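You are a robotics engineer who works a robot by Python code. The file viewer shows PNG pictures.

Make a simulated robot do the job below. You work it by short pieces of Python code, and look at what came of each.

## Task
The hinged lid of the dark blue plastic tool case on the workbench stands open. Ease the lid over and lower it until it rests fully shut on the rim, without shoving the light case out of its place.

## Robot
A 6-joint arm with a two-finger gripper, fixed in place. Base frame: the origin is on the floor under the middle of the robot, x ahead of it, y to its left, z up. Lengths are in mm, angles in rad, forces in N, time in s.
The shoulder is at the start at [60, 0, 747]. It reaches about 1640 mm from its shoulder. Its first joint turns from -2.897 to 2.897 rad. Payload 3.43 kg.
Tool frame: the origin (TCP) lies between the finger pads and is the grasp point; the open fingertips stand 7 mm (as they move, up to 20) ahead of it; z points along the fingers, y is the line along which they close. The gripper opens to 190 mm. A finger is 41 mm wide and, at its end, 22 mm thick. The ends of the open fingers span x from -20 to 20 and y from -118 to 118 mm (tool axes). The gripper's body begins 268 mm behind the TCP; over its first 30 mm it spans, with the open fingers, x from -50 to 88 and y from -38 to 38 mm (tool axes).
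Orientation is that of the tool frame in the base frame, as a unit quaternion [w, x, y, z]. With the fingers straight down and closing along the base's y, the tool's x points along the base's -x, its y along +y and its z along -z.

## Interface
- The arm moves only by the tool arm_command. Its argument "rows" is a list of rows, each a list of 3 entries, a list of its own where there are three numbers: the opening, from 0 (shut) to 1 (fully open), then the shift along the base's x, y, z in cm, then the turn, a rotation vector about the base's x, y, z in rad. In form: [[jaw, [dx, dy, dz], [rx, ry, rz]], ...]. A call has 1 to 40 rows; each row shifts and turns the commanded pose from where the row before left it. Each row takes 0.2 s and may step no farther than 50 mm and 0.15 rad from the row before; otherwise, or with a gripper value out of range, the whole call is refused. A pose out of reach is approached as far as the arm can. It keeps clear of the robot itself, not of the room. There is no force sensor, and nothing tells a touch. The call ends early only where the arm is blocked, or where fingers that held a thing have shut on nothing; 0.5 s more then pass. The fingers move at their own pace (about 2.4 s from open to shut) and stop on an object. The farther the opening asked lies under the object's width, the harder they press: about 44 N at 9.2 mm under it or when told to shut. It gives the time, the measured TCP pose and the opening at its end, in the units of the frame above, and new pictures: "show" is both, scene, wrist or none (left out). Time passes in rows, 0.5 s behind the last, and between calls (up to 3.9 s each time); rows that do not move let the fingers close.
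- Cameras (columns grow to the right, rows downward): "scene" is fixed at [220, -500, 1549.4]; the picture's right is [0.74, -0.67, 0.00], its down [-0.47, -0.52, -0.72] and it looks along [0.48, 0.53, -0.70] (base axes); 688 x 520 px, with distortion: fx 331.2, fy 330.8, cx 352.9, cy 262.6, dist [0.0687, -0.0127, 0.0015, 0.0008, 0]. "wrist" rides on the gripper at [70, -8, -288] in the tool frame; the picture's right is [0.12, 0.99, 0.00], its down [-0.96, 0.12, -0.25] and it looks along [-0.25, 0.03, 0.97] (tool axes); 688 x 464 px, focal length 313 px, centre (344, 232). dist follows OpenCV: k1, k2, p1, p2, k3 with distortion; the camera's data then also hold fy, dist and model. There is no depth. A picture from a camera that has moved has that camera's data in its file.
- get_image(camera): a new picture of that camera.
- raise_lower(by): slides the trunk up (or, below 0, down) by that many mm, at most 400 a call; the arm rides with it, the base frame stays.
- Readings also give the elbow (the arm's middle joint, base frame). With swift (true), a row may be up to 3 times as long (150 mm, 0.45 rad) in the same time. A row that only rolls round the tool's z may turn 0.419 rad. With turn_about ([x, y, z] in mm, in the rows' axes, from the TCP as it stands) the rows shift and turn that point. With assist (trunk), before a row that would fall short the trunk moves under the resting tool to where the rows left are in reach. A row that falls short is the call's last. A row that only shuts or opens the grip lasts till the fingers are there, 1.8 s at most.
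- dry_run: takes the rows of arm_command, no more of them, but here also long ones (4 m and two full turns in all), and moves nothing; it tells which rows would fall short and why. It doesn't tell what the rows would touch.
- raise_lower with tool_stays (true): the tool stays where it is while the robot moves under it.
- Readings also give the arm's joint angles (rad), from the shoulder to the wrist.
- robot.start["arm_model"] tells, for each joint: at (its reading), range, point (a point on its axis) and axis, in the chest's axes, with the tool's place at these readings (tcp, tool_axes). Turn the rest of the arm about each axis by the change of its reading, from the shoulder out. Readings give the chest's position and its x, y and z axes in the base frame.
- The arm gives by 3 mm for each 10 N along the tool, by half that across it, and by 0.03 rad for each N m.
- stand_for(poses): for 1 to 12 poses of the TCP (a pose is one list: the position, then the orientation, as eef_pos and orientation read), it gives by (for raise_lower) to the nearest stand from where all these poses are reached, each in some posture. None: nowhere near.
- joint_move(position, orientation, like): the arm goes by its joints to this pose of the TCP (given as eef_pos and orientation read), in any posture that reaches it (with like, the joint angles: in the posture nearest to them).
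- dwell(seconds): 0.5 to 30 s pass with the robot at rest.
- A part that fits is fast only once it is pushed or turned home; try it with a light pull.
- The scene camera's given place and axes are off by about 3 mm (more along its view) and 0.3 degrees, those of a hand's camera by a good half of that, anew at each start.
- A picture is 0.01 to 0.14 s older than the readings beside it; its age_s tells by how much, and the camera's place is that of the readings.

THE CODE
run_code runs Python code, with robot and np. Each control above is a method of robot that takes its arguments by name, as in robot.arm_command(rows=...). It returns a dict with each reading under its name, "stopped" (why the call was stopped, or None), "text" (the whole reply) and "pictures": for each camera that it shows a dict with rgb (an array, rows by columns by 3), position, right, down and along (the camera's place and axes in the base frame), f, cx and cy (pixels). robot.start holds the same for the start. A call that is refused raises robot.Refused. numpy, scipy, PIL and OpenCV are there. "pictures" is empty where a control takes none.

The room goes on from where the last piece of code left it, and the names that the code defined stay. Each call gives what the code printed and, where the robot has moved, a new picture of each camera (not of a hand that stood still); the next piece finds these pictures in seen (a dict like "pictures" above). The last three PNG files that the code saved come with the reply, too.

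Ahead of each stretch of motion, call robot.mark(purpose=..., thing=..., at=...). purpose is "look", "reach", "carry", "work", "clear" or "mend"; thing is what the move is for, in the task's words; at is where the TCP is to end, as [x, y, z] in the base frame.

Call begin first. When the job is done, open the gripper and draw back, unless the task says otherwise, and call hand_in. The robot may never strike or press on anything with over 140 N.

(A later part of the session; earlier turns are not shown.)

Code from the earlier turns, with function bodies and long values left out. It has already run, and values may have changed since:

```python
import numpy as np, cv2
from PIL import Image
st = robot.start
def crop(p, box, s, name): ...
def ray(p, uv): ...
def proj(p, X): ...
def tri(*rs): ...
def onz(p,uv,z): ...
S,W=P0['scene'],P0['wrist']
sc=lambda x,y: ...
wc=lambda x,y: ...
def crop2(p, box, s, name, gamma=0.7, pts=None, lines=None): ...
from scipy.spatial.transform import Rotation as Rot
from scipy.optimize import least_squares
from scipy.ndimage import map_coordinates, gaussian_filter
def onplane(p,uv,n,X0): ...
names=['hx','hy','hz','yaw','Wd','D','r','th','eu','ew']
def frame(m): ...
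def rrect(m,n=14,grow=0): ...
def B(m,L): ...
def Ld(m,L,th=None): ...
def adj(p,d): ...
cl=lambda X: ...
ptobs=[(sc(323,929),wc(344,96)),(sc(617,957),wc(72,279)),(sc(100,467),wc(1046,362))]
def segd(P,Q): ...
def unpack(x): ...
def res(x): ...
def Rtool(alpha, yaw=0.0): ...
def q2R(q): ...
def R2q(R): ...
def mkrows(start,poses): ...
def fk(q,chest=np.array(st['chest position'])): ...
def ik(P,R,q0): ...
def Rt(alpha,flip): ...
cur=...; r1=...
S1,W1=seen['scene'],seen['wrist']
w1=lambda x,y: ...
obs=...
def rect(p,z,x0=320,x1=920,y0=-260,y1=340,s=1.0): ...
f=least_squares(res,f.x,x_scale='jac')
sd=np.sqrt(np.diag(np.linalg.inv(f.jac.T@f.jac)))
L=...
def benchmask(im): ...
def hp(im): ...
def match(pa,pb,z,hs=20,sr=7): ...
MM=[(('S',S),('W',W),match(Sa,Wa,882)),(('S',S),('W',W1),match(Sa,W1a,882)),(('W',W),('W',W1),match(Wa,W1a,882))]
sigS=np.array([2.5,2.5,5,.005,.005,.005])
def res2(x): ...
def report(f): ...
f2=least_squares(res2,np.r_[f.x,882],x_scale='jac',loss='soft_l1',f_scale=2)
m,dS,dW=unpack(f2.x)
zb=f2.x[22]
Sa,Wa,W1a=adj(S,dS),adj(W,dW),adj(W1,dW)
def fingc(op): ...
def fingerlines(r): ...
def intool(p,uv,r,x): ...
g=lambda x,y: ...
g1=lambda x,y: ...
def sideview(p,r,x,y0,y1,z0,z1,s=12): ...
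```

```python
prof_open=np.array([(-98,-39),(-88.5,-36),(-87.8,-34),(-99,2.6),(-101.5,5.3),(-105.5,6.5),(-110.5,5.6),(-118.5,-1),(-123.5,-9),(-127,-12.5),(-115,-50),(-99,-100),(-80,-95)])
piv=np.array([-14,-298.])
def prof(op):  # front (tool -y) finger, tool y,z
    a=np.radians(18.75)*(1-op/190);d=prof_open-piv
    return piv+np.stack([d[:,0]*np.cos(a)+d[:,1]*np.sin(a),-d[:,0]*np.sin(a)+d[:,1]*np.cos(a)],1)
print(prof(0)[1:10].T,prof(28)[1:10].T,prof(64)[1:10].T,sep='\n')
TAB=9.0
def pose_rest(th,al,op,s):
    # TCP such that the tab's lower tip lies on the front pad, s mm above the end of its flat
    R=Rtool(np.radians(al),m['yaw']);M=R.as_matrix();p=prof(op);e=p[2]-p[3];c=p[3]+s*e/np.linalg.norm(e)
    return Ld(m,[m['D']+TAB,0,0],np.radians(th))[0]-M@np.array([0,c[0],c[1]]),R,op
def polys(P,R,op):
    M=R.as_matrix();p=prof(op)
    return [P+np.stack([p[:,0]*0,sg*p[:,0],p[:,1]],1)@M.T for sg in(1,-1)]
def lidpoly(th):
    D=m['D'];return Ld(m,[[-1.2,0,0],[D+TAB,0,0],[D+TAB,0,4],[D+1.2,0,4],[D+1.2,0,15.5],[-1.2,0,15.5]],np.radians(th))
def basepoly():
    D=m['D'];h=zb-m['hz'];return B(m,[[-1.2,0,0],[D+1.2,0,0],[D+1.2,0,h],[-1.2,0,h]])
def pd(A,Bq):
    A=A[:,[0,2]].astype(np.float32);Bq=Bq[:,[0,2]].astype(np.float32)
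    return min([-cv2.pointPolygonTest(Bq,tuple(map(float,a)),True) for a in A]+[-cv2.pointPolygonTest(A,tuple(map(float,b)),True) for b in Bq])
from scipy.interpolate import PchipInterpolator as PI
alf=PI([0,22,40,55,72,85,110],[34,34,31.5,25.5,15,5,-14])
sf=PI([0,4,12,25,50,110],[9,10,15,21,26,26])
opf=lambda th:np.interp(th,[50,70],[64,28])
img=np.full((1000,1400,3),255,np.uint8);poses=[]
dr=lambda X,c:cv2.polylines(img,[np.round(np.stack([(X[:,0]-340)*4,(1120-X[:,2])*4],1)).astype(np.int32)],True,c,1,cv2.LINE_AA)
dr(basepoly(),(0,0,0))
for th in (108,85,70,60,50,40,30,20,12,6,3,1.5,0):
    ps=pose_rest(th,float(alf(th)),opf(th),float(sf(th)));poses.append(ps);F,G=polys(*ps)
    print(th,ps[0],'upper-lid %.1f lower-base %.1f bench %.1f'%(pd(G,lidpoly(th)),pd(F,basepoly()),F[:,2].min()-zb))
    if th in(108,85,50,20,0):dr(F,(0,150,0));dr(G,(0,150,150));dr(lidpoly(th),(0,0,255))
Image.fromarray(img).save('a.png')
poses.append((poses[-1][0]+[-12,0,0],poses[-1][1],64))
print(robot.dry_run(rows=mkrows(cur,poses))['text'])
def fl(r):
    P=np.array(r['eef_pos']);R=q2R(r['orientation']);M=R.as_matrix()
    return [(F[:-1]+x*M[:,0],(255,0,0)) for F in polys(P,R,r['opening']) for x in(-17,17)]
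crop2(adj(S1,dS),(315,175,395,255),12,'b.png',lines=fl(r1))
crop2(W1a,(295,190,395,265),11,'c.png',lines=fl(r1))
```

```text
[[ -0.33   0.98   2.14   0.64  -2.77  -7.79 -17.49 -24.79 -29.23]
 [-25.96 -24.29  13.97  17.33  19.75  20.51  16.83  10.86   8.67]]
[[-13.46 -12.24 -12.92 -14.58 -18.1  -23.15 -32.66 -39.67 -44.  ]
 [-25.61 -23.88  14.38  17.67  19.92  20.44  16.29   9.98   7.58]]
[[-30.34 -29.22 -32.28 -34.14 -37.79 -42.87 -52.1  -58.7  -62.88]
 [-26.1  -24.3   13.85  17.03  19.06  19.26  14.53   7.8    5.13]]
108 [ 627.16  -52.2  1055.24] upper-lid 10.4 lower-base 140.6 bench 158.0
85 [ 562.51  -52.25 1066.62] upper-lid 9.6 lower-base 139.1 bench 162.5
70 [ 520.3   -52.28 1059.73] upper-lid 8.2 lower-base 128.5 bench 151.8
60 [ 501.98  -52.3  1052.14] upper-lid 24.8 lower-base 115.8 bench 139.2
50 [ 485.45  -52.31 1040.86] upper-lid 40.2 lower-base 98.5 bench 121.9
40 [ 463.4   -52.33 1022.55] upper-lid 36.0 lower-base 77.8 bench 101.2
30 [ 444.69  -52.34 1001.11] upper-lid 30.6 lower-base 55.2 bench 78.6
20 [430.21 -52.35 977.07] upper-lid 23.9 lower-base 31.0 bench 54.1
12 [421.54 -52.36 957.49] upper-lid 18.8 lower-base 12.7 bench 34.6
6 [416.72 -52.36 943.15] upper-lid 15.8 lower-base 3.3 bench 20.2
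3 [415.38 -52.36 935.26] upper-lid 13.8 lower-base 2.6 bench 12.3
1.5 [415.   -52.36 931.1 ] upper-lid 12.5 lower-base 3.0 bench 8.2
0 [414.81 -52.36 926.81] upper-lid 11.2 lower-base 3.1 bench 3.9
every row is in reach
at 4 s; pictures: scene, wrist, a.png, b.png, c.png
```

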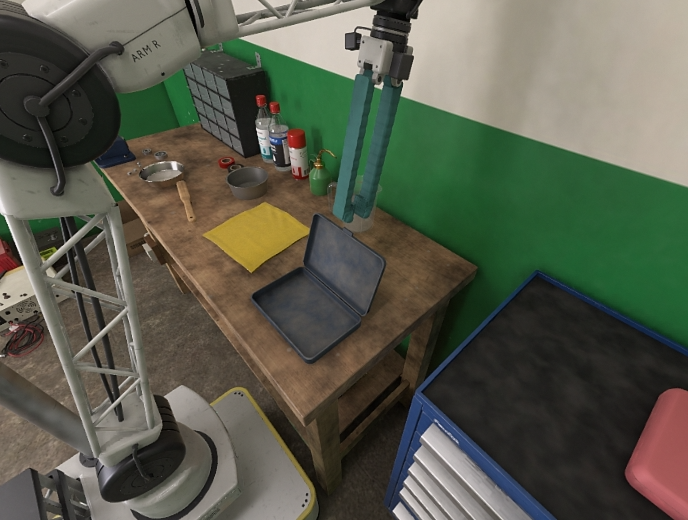

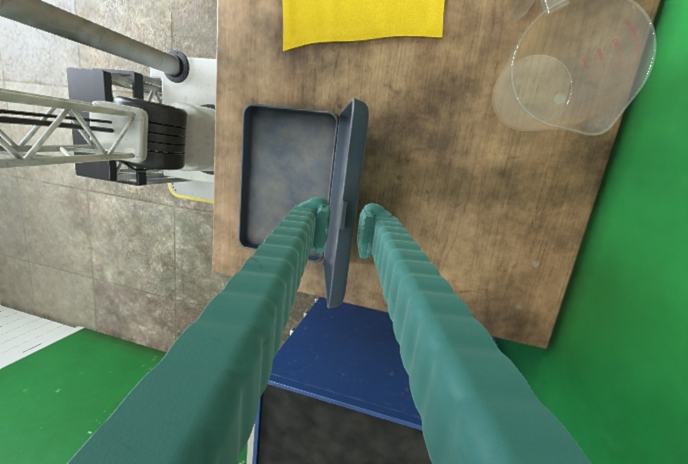

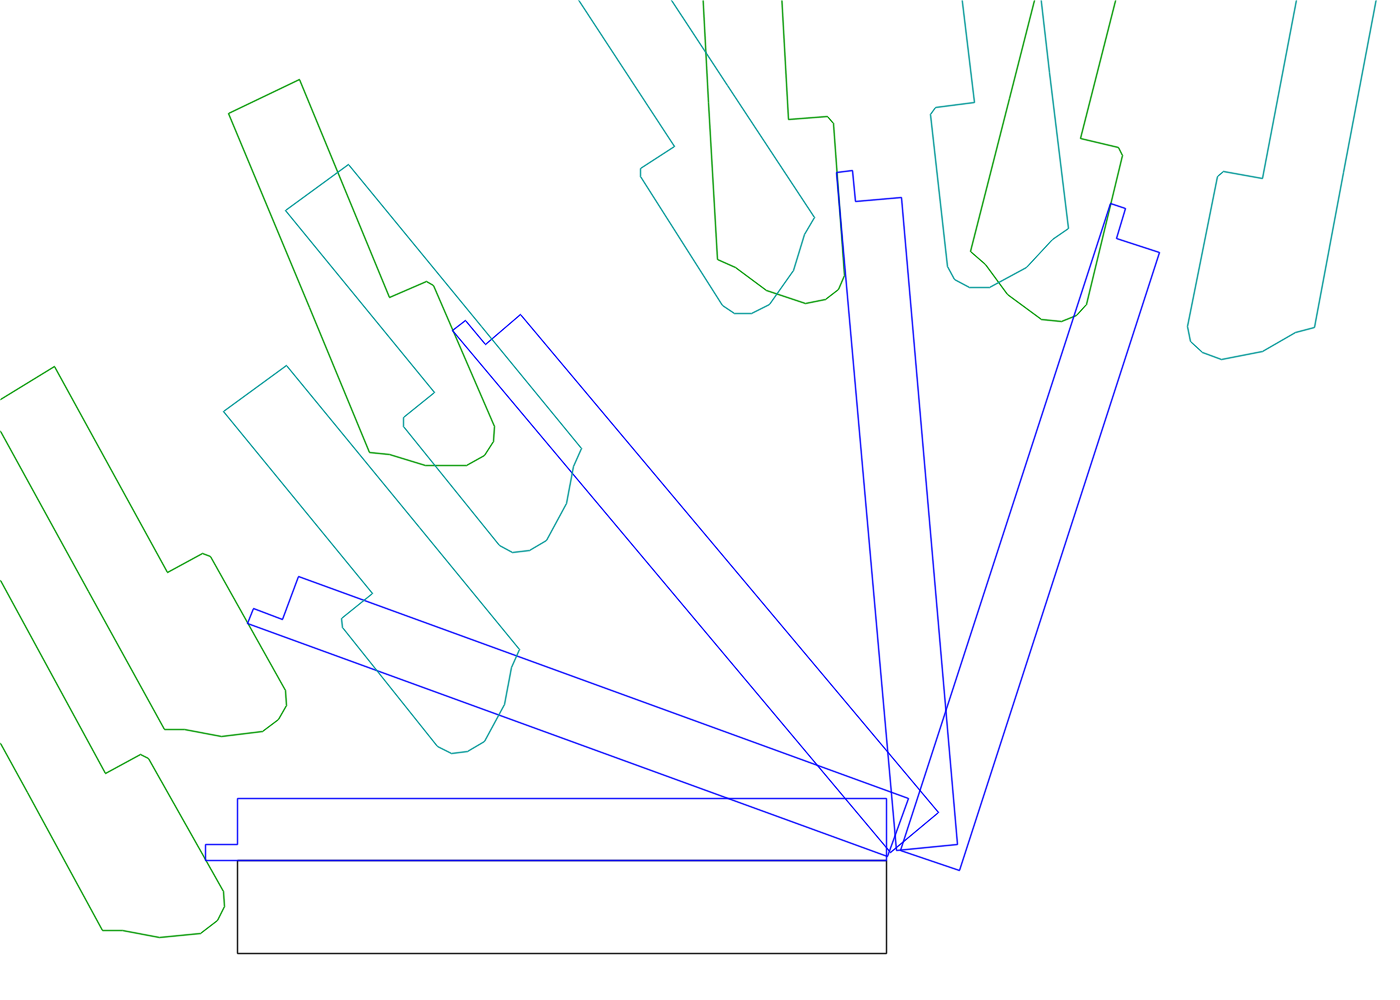

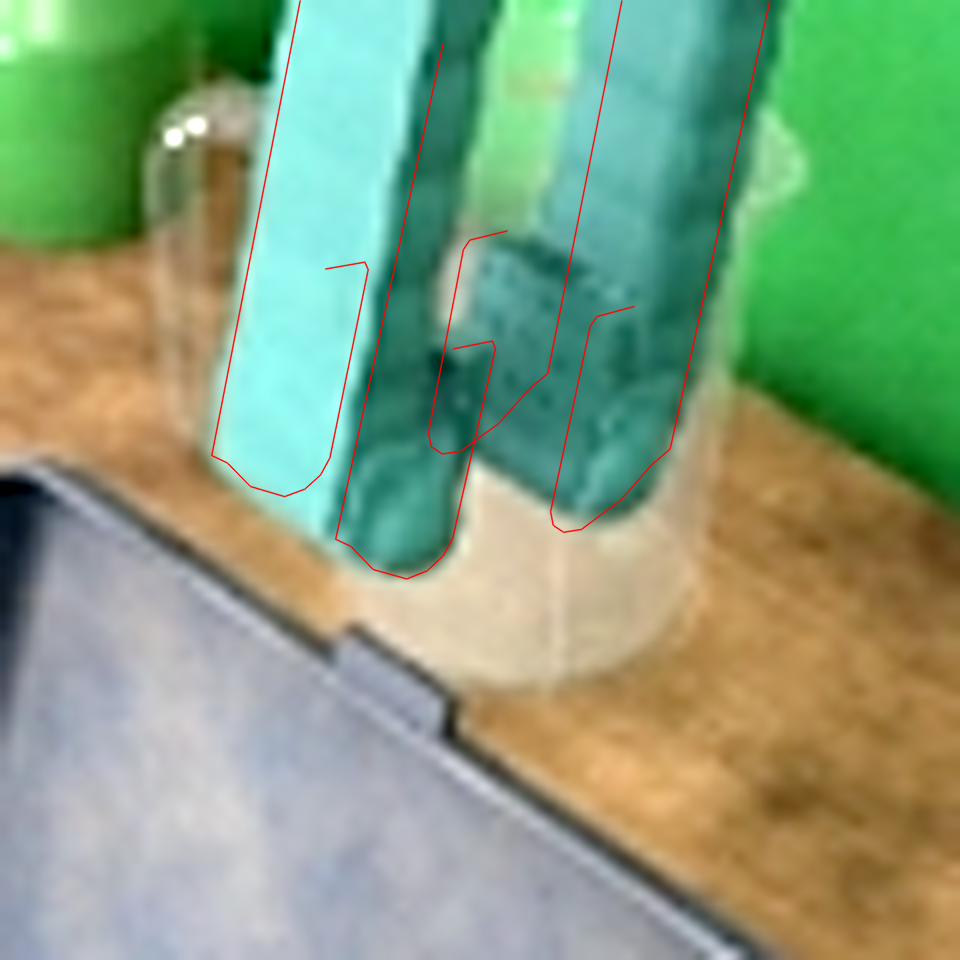

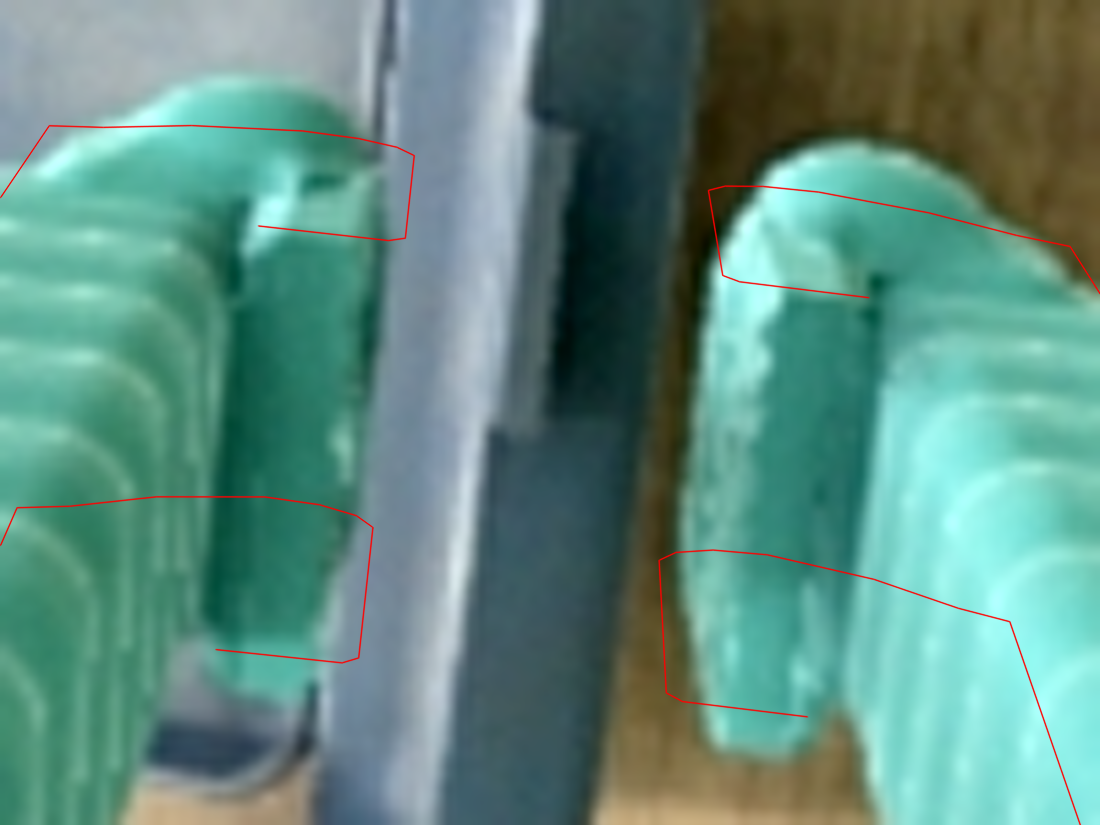

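```python
prof28=np.array([(-24,-25.5),(-16.5,-25),(-15,-22.5),(-14.1,12),(-15.7,16.5),(-19,19),(-24,19.8),(-33,16.5),(-40,10.5),(-44.5,8),(-43,-31),(-41,-84),(-22,-84)])
def prof(op):
    a=np.radians(18.75)*(28-op)/190;d=prof28-piv
    return piv+np.stack([d[:,0]*np.cos(a)+d[:,1]*np.sin(a),-d[:,0]*np.sin(a)+d[:,1]*np.cos(a)],1)
sf=PI([0,4,12,25,50,110],[8,9,14,20,24,24])
th0=108.0
ps=pose_rest(th0,float(alf(th0)),28,24)
pa=[];rv=(ps[1]*cur[1].inv()).as_rotvec();n=8
for i in range(1,n+1):
    s=i/n;s=s*s*(3-2*s);C=ps[0]-40*ps[1].as_matrix()[:,2]
    pa.append(((1-s)**2*cur[0]+2*s*(1-s)*C+s*s*ps[0],Rot.from_rotvec(rv*s)*cur[1],28))
    print([round(pd(F,lidpoly(np.degrees(m['th']))),1) for F in polys(*pa[-1])],end=' ')
steps=np.r_[.5,.8,.8,.8,1,1.4,1.8,[2.0]*7,1.6,1.4,1.2,1.2,1.2,1.2,1.2,1.4,1.6,1.8,1.6,1,.5]
ths=th0-np.cumsum(steps);print(ths)
pb=[pose_rest(t,float(alf(t)),28,24) for t in ths]
d=robot.dry_run(rows=mkrows(cur,pa+pb))['text'];print(d)
ok=min(pd(F,lidpoly(np.degrees(m['th']))) for p in pa for F in polys(*p))>3
if 'every row' in d and ok:
    r=robot.arm_command(rows=mkrows(cur,pa),show='both');cur=pa[-1][:2];r2=r;print(r['text'])
    if not r['stopped']:
        robot.mark(purpose='work',thing='lid of the dark blue tool case',at=[float(v) for v in pb[-1][0]])
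        r3=robot.arm_command(rows=mkrows(cur,pb),show='both');cur=pb[-1][:2];print(r3['text'],cur[0])
```

```text
[35.8, 36.9] [30.1, 32.6] [21.9, 26.4] [12.3, 19.2] [6.5, 10.6] [4.5, 7.9] [3.2, 8.2] [2.7, 8.3] [107.5 106.7 105.9 105.1 104.1 102.7 100.9  98.9  96.9  94.9  92.9  90.9
  88.9  86.9  85.3  83.9  82.7  81.5  80.3  79.1  77.9  76.5  74.9  73.1
  71.5  70.5  70. ]
every row is in reach
at 4 s; pictures: scene, wrist
```

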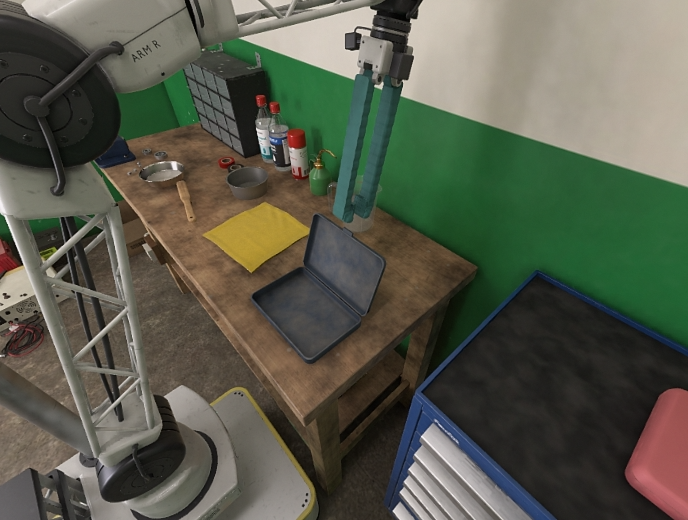

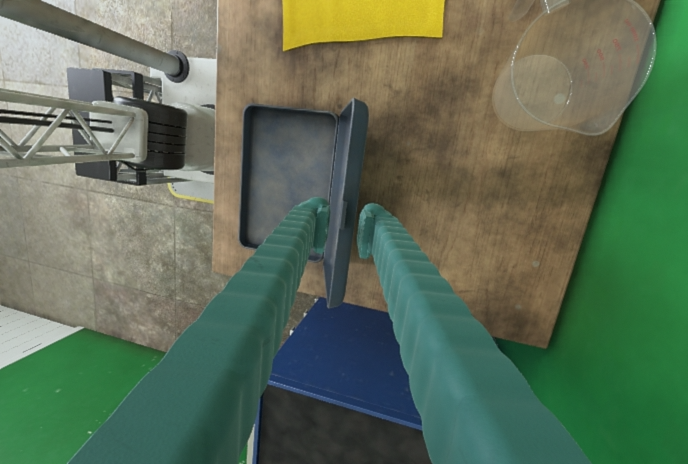

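```python
th0=107.5
ps=pose_rest(th0,float(alf(th0)),28,24)
pa=[];rv=(ps[1]*cur[1].inv()).as_rotvec();n=8
for i in range(1,n+1):
    s=i/n;s=s*s*(3-2*s);C=ps[0]-40*ps[1].as_matrix()[:,2]
    pa.append(((1-s)**2*cur[0]+2*s*(1-s)*C+s*s*ps[0],Rot.from_rotvec(rv*s)*cur[1],28))
    print([round(pd(F,lidpoly(np.degrees(m['th']))),1) for F in polys(*pa[-1])],end=' ')
ths=th0-np.cumsum(steps)
pb=[pose_rest(t,float(alf(t)),28,24) for t in ths]
d=robot.dry_run(rows=mkrows(cur,pa+pb))['text'];print(d)
ok=min(pd(F,lidpoly(np.degrees(m['th']))) for p in pa for F in polys(*p))>3
if 'every row' in d and ok:
    r=robot.arm_command(rows=mkrows(cur,pa),show='both');cur=pa[-1][:2];r2=r;print(r['text'],cur[0])
    if not r['stopped']:
        robot.mark(purpose='work',thing='lid of the dark blue tool case',at=[float(v) for v in pb[-1][0]])
        r3=robot.arm_command(rows=mkrows(cur,pb),show='both');cur=pb[-1][:2];print(r3['text'],cur[0])
        crop2(seen['wrist'],(225,70,425,335),4,'a.png');crop2(seen['scene'],(235,195,405,375),6,'b.png',lines=[])
```

```text
[35.9, 36.8] [30.4, 32.4] [22.4, 26.0] [13.2, 18.7] [7.8, 9.7] [5.9, 6.5] [4.6, 6.8] [4.1, 6.9] every row is in reach
time_s: 5.7
eef_pos: [628.0, -50.4, 1055.0]
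orientation: [-0.075, 0.702, 0.704, -0.075]
opening: 28.1
joint angles: [0.079, 0.136, 0.0, 1.487, -0.017, 1.73, 1.487]
elbow: [202.5, -11.3, 1441.9]
joints allow a turn about the tool's z of: [1.396, -4.363]
trunk travel left (down, up): [-122.0, 118.0]
chest position: [0.0, -0.9, 746.5]
chest axes: [[1.0, 0.0, -0.0001], [0.0, 1.0, -0.0001], [0.0001, 0.0001, 1.0]] [ 627.96  -52.2  1054.92]
time_s: 11.5
eef_pos: [520.8, -52.5, 1060.1]
orientation: [0.103, 0.698, 0.701, 0.102]
opening: 28.1
joint angles: [0.15, -0.305, 0.0, 1.927, 0.045, 1.236, 1.408]
elbow: [-105.9, 26.4, 1437.6]
joints allow a turn about the tool's z of: [1.571, -4.363]
trunk travel left (down, up): [-122.0, 118.0]
chest position: [-0.1, -0.9, 746.5]
chest axes: [[1.0, 0.0, 0.0], [0.0, 1.0, -0.0001], [0.0, 0.0001, 1.0]] [ 521.21  -52.28 1059.59]
at 12 s; pictures: scene, wrist, a.png, b.png
```

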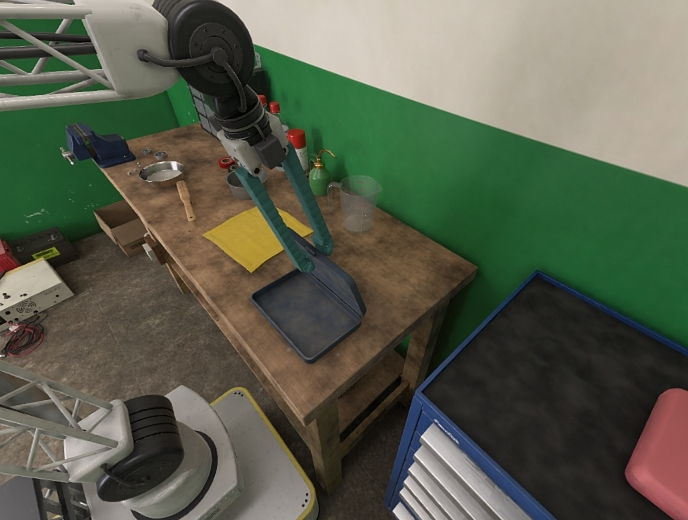

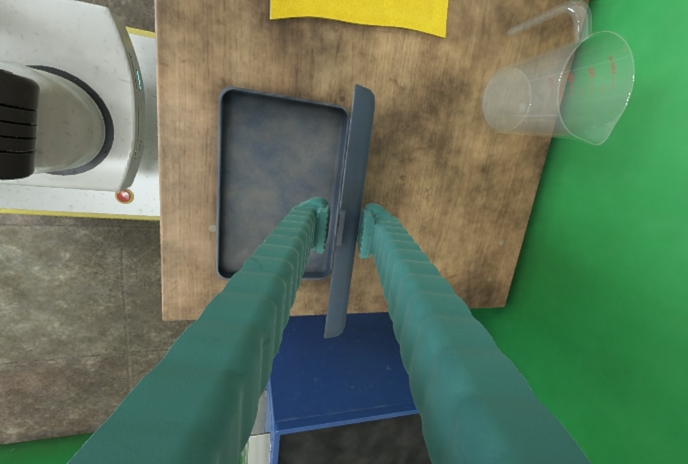

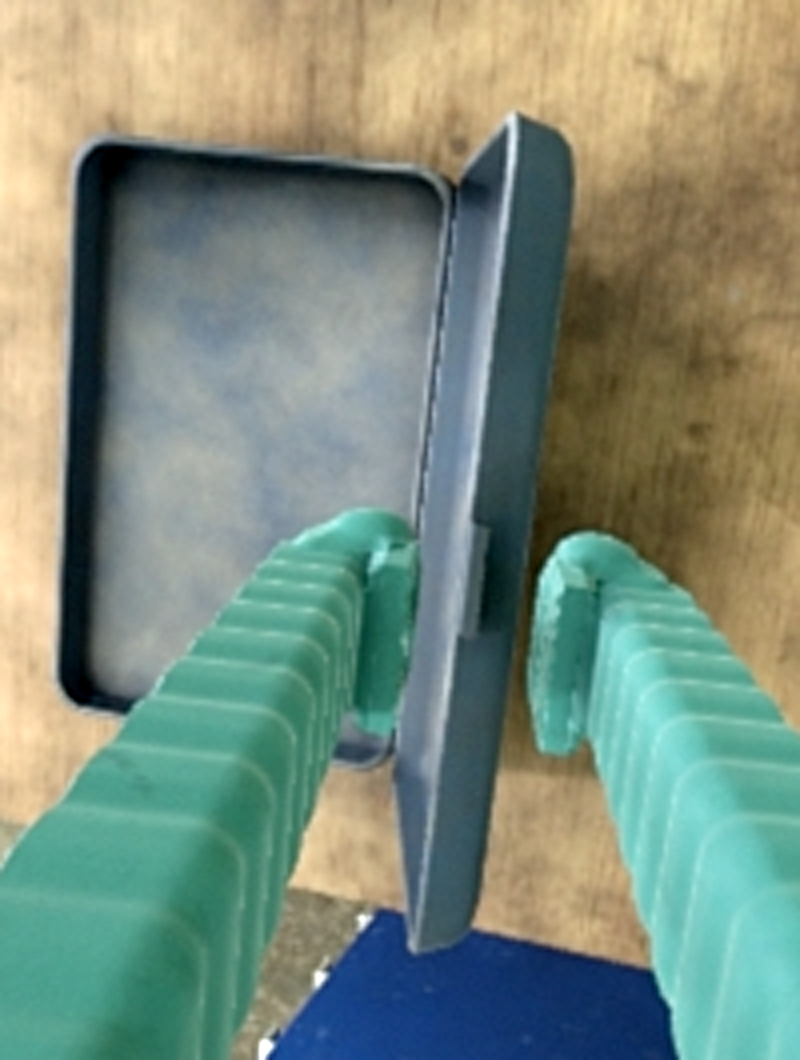

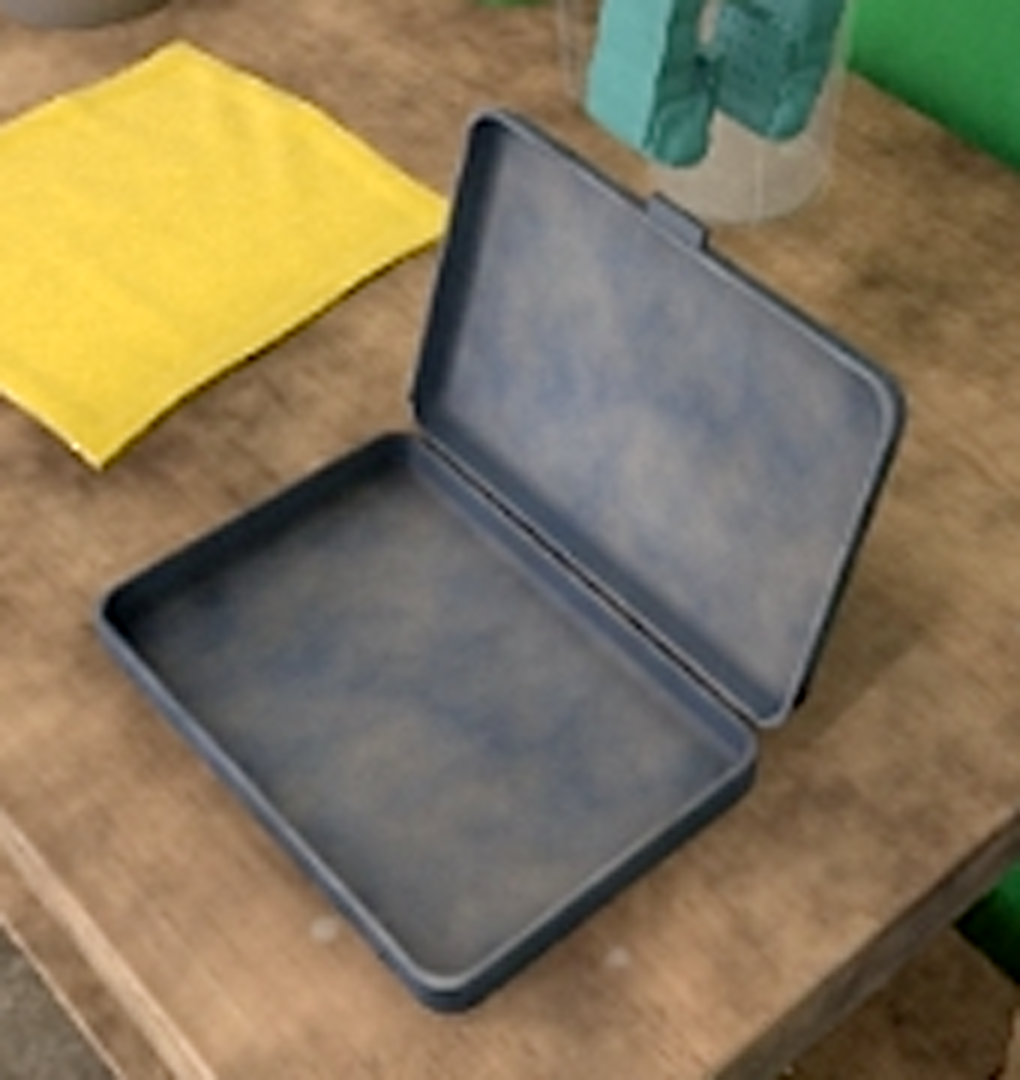

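```python
S3,W3=seen['scene'],seen['wrist']
def lidlines(th):
    t=np.radians(th);D=m['D']
    return [(cl(B(m,rrect(m))),(255,0,0)),(cl(Ld(m,rrect(m,grow=1.2),t)),(0,255,0)),(cl(Ld(m,rrect(m,grow=1)+[0,0,15],t)),(0,255,255)),(Ld(m,[[D,-15,0],[D+TAB,-15,0],[D+TAB,15,0],[D,15,0]],t),(255,0,255))]
crop2(adj(W3,dW),(205,75,405,345),4,'a.png',lines=lidlines(72.5))
crop2(adj(S3,dS),(235,195,405,375),6,'b.png',lines=lidlines(72.5)[:1])
crop2(W3,(295,190,395,265),11,'c.png')
```

```text
at 12 s; pictures: a.png, b.png, c.png
```

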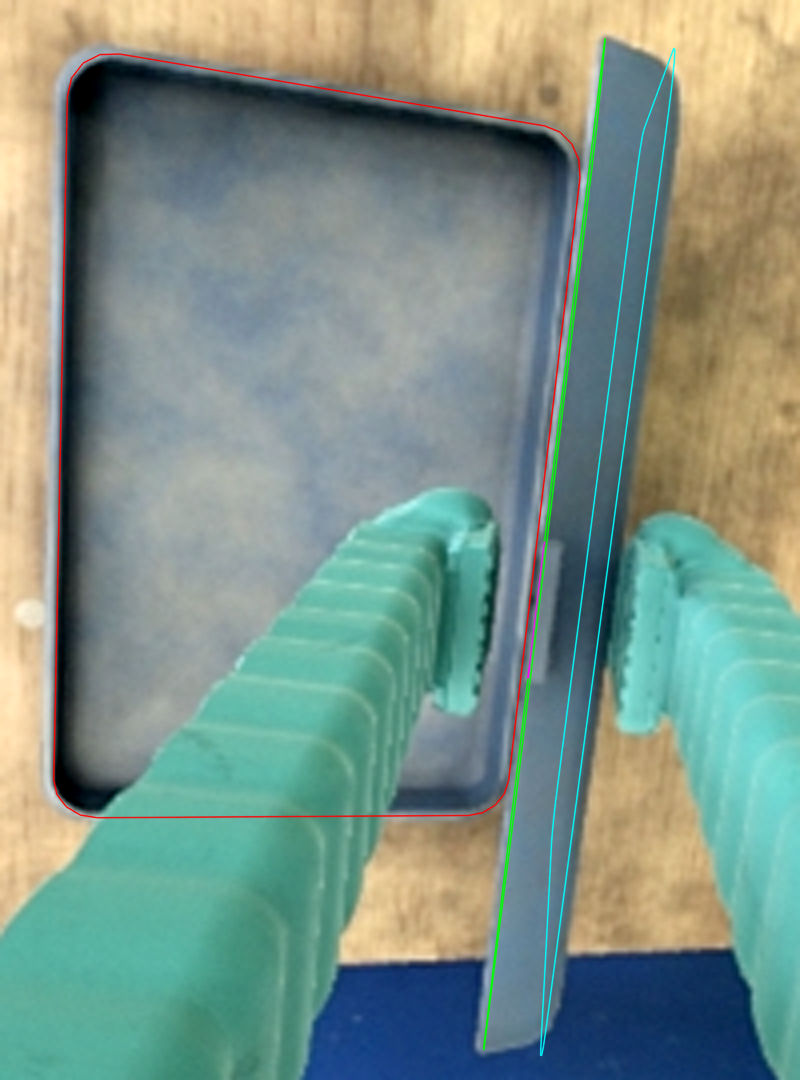

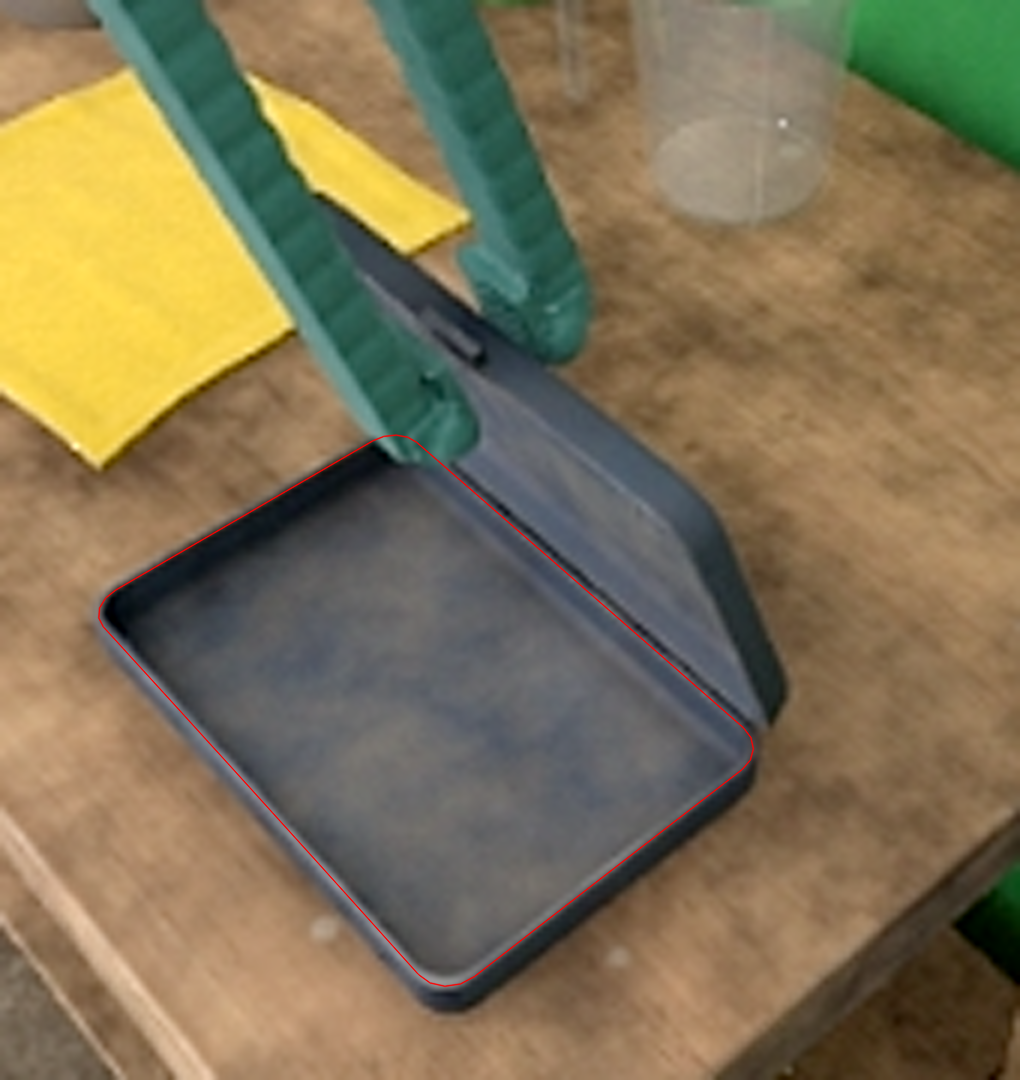

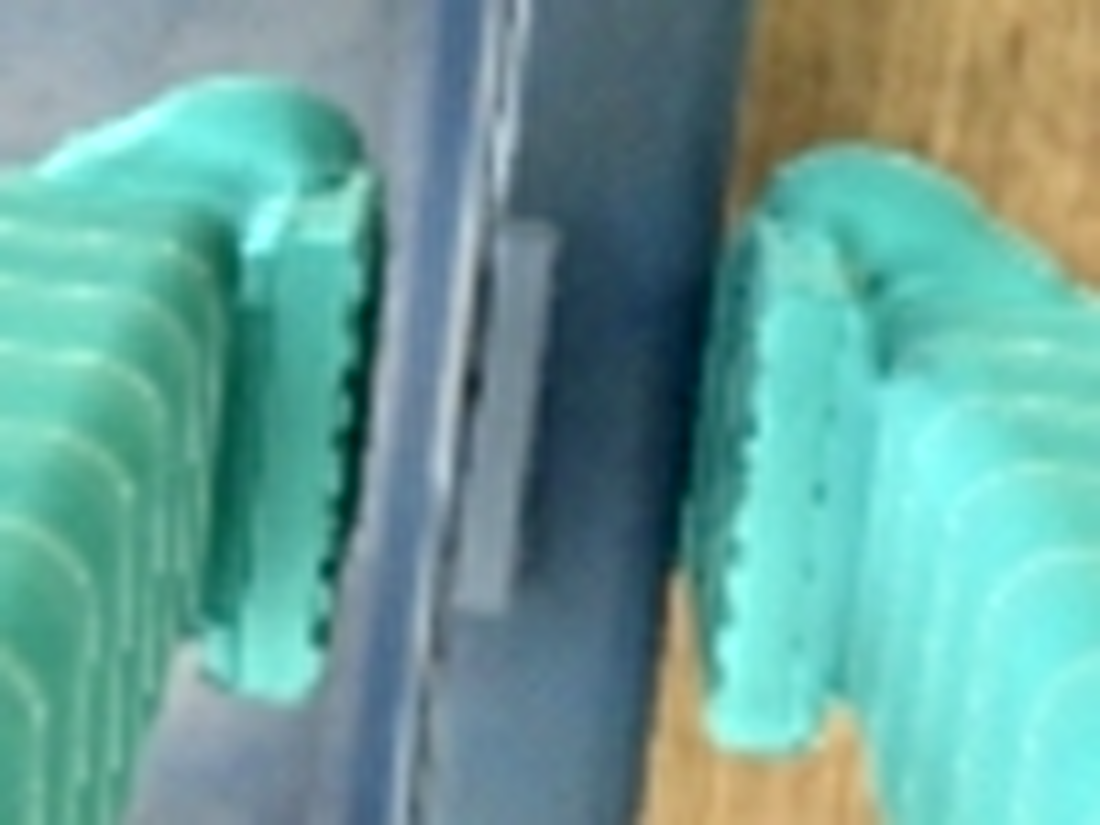

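```python
def lidpoly(th):
    D=m['D'];return Ld(m,[[-1.2,0,0],[D+TAB,0,0],[D+TAB,0,4.5],[D+1.2,0,4.5],[D+1.2,0,16.5],[-1.2,0,16.5]],np.radians(th))
steps=np.r_[.6,1.2,1.8,[2.2]*20,1.7,1.1,.6];ths=69.5-np.cumsum(steps)
opf=lambda th:float(np.interp(th,[22,30,38,46],[43,38,33,28]))
pc=[]
for t in ths:
    P,R,op=pose_rest(t,float(alf(t)),opf(t),float(sf(t)));print('%.1f:%.1f'%(t,pd(polys(P,R,op)[1],lidpoly(t))),end=' ')
    pc.append((P,R,28+5*round((opf(t-3)-28)/5)))
d=robot.dry_run(rows=mkrows(cur,pc))['text'];print(d)
if 'every row' in d:
    robot.mark(purpose='work',thing='lid of the dark blue tool case',at=[float(v) for v in pc[-1][0]])
    r4=robot.arm_command(rows=mkrows(cur,pc),show='both');cur=pc[-1][:2];print(r4['text'],cur[0],R2q(cur[1]))
    S4,W4=r4['pictures']['scene'],r4['pictures']['wrist']
    crop2(adj(W4,dW),(260,70,500,360),4,'a.png',lines=lidlines(ths[-1]))
    crop2(adj(S4,dS),(235,225,385,375),7,'b.png',lines=lidlines(ths[-1]))
    crop2(W4,(295,190,395,265),11,'c.png')
```

```text
68.9:10.6 67.7:10.4 65.9:10.1 63.7:9.8 61.5:9.4 59.3:9.0 57.1:8.5 54.9:7.9 52.7:7.4 50.5:6.8 48.3:6.2 46.1:5.5 43.9:6.1 41.7:6.7 39.5:7.2 37.3:7.6 35.1:7.9 32.9:8.2 30.7:8.4 28.5:8.5 26.3:8.5 24.1:8.5 21.9:8.4 20.2:7.5 19.1:6.9 18.5:6.6 every row is in reach
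time_s: 17.2
eef_pos: [422.1, -52.8, 969.0]
orientation: [0.206, 0.677, 0.676, 0.206]
opening: 43.2
joint angles: [0.377, -0.621, 0.0, 2.356, 0.271, 0.866, 1.075]
elbow: [-286.6, 138.3, 1348.8]
joints allow a turn about the tool's z of: [1.92, -4.014]
trunk travel left (down, up): [-122.0, 118.0]
chest position: [-0.1, -0.9, 746.5]
chest axes: [[1.0, 0.0, 0.0001], [0.0, 1.0, -0.0001], [-0.0001, 0.0001, 1.0]] [421.76 -52.36 967.66] [np.float64(0.20665621250595992), np.float64(0.675942013801134), np.float64(0.676477036015258), np.float64(0.20681978521207958)]
at 17 s; pictures: scene, wrist, a.png, b.png, c.png
```

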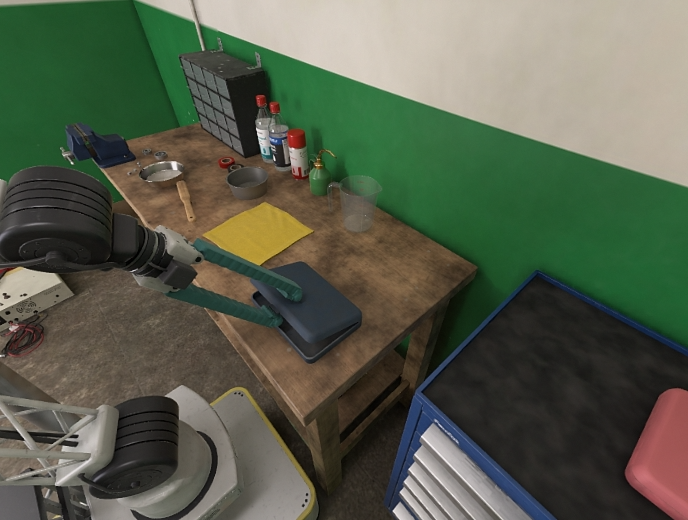

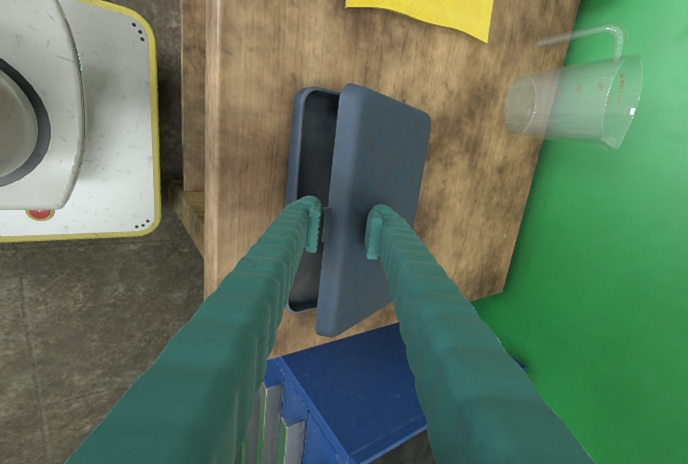

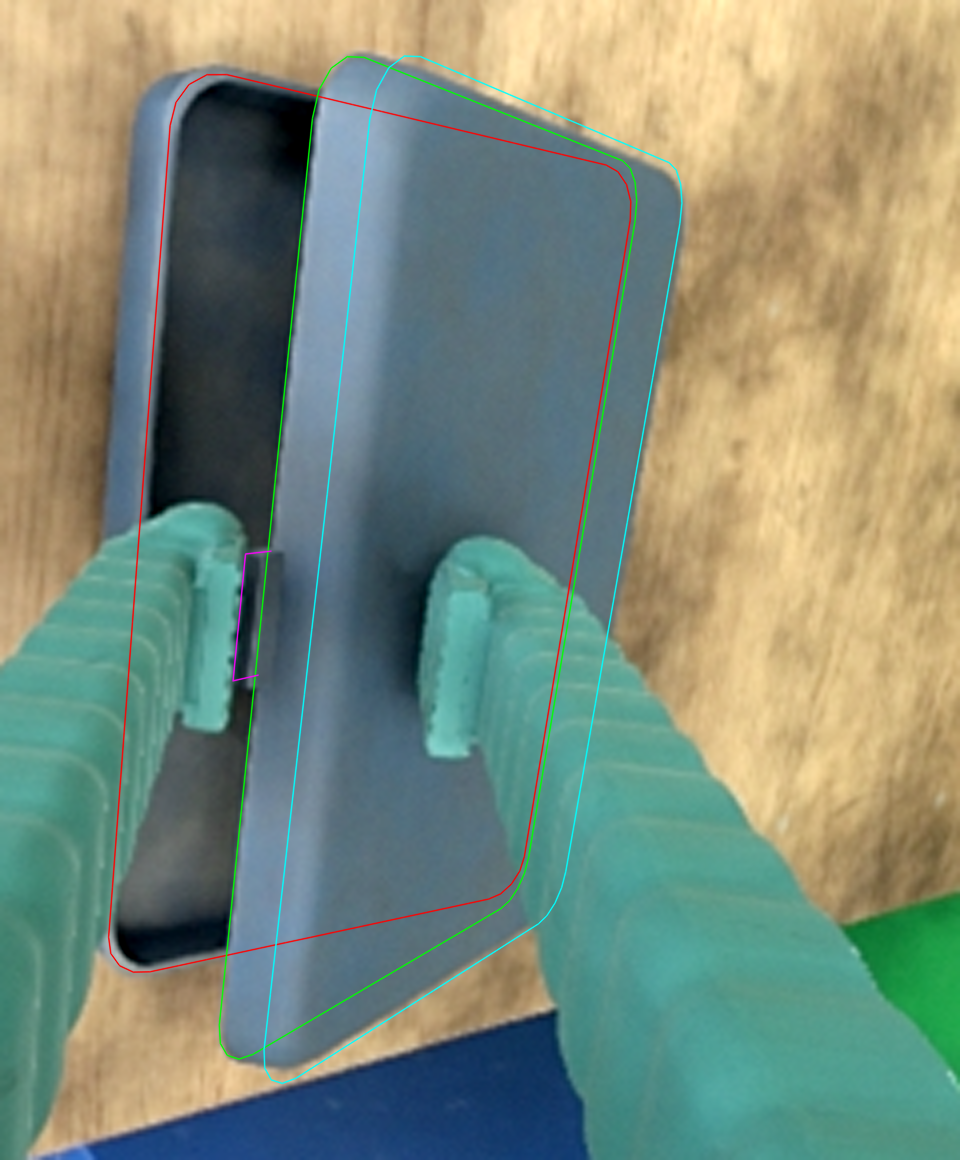

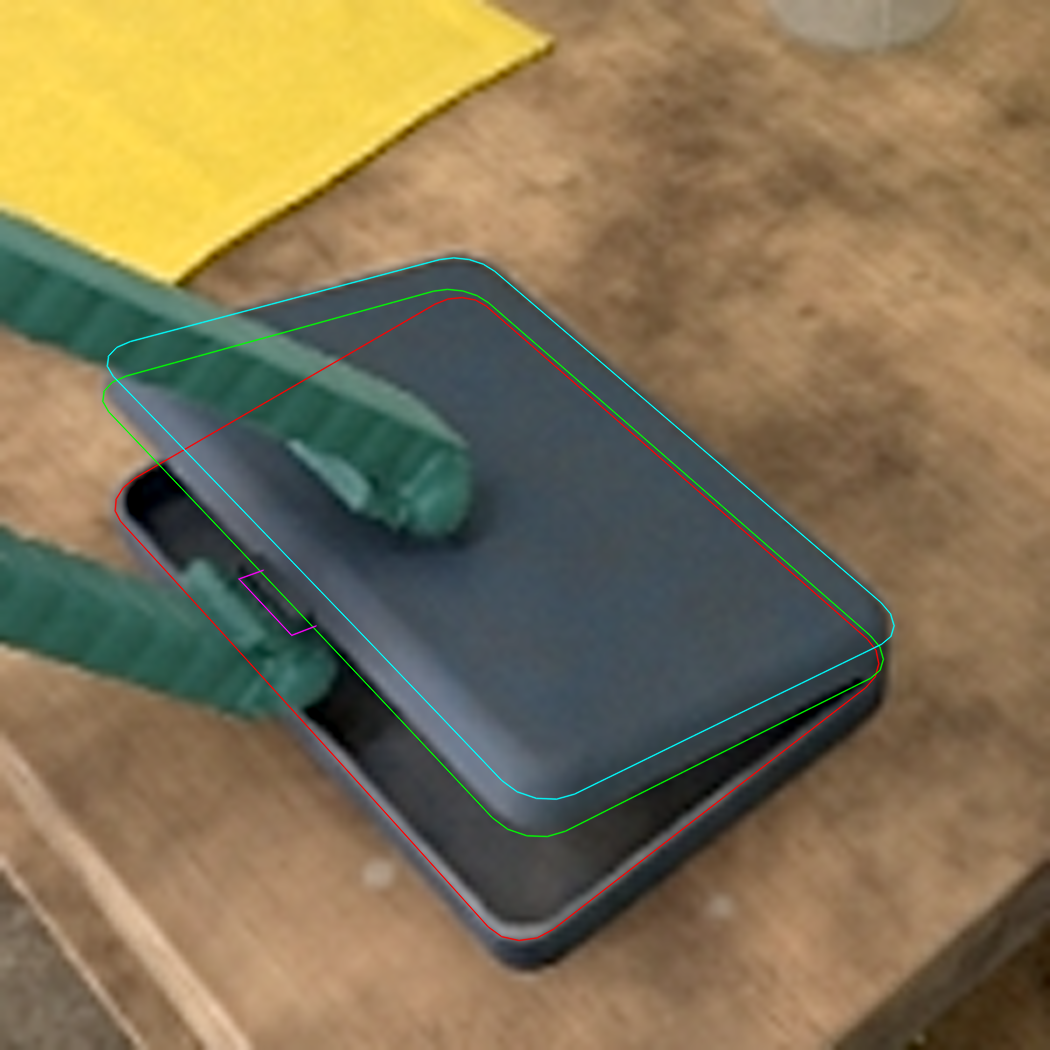

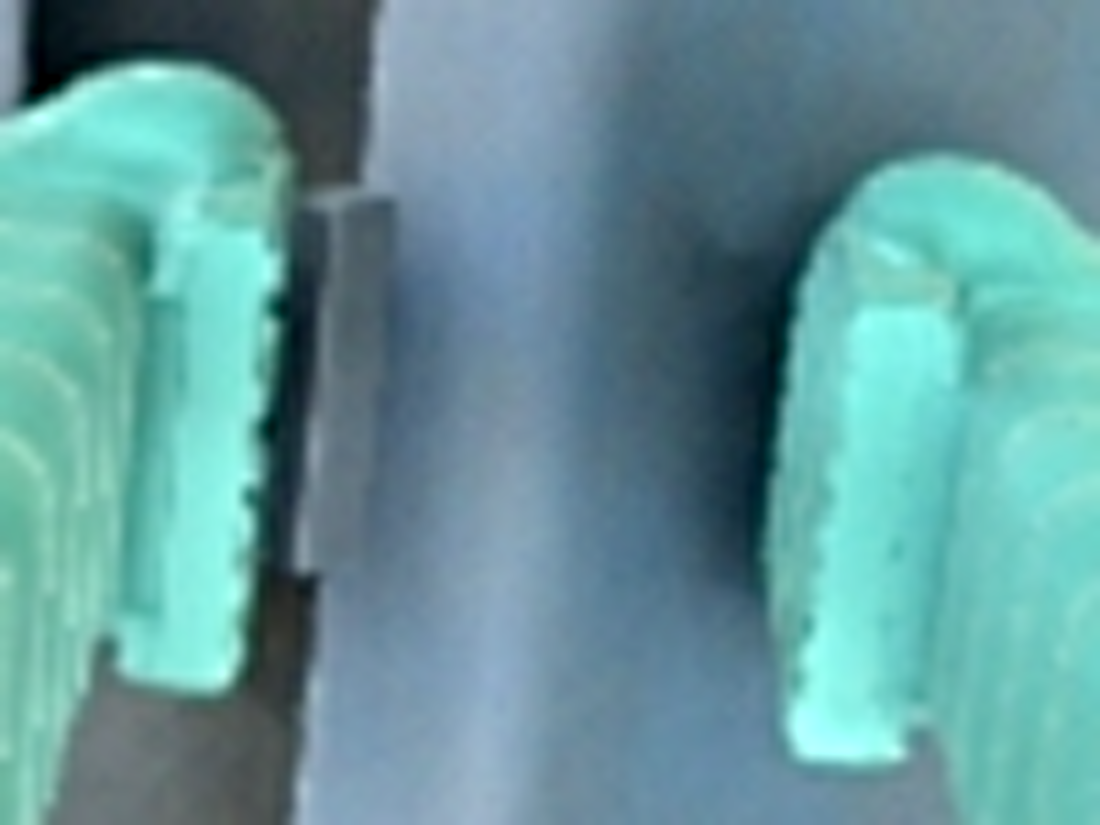

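```python
W2=r2['pictures']['wrist']
w3=lambda x,y:(205+x/4-.5,75+y/4-.5);w4=lambda x,y:(260+x/4-.5,70+y/4-.5)
MM=MM[:3]+[(('W',W1),('W',W3),match(W1a,adj(W3,dW),zb)),(('W',W1),('W',W4),match(W1a,adj(W4,dW),zb)),(('W',W3),('W',W4),match(adj(W3,dW),adj(W4,dW),zb)),(('S',S4),('W',W4),match(adj(S4,dS),adj(W4,dW),zb)),(('W',W2),('W',W4),match(adj(W2,dW),adj(W4,dW),zb))]
m_old=dict(m)
f3=least_squares(res2,f2.x,x_scale='jac',loss='soft_l1',f_scale=2);report(f3)
m,dS,dW=unpack(f3.x);zb=f3.x[22]
def rimlines():return [(cl(B(m,rrect(m,grow=1.4))),(255,0,0)),(cl(B(m,rrect(m,grow=-1.4))),(255,255,0))]
crop2(adj(W4,dW),(275,75,385,215),8,'a.png',lines=rimlines()+lidlines(18.5)[1:2]+lidlines(18.5)[3:])
crop2(adj(W3,dW),(205,75,365,295),5,'b.png',lines=rimlines())
crop2(adj(S4,dS),(245,280,335,370),12,'c.png',lines=rimlines()[:1]+lidlines(18.5)[1:2]+lidlines(18.5)[3:]+fl(r4)[::2])
```

```text
93 [-3.28 -0.45] [0.63 0.3 ]
86 [-4.26 -0.45] [0.94 0.42]
94 [-0.88  0.01] [0.44 0.15]
103 [-4.29 -0.46] [0.83 0.59]
81 [-3.15 -0.75] [1.19 0.49]
[('hx', 559.167, 0.301), ('hy', -52.985, 0.2), ('hz', 899.541, 0.401), ('yaw', 0.006, 0.001), ('Wd', 243.405, 0.436), ('D', 158.915, 0.413), ('r', 13.94, 0.765), ('th', 1.922, 0.002), ('eu', -3.874, 0.312), ('ew', 0.23, 0.281)]
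[ 1.74  0.82  1.65 -0.65  1.17 -1.18 -1.49  0.56  4.85 -1.52  1.71 -1.41] [876.57] [0.12] 408.9312374431414
at 17 s; pictures: a.png, b.png, c.png
```

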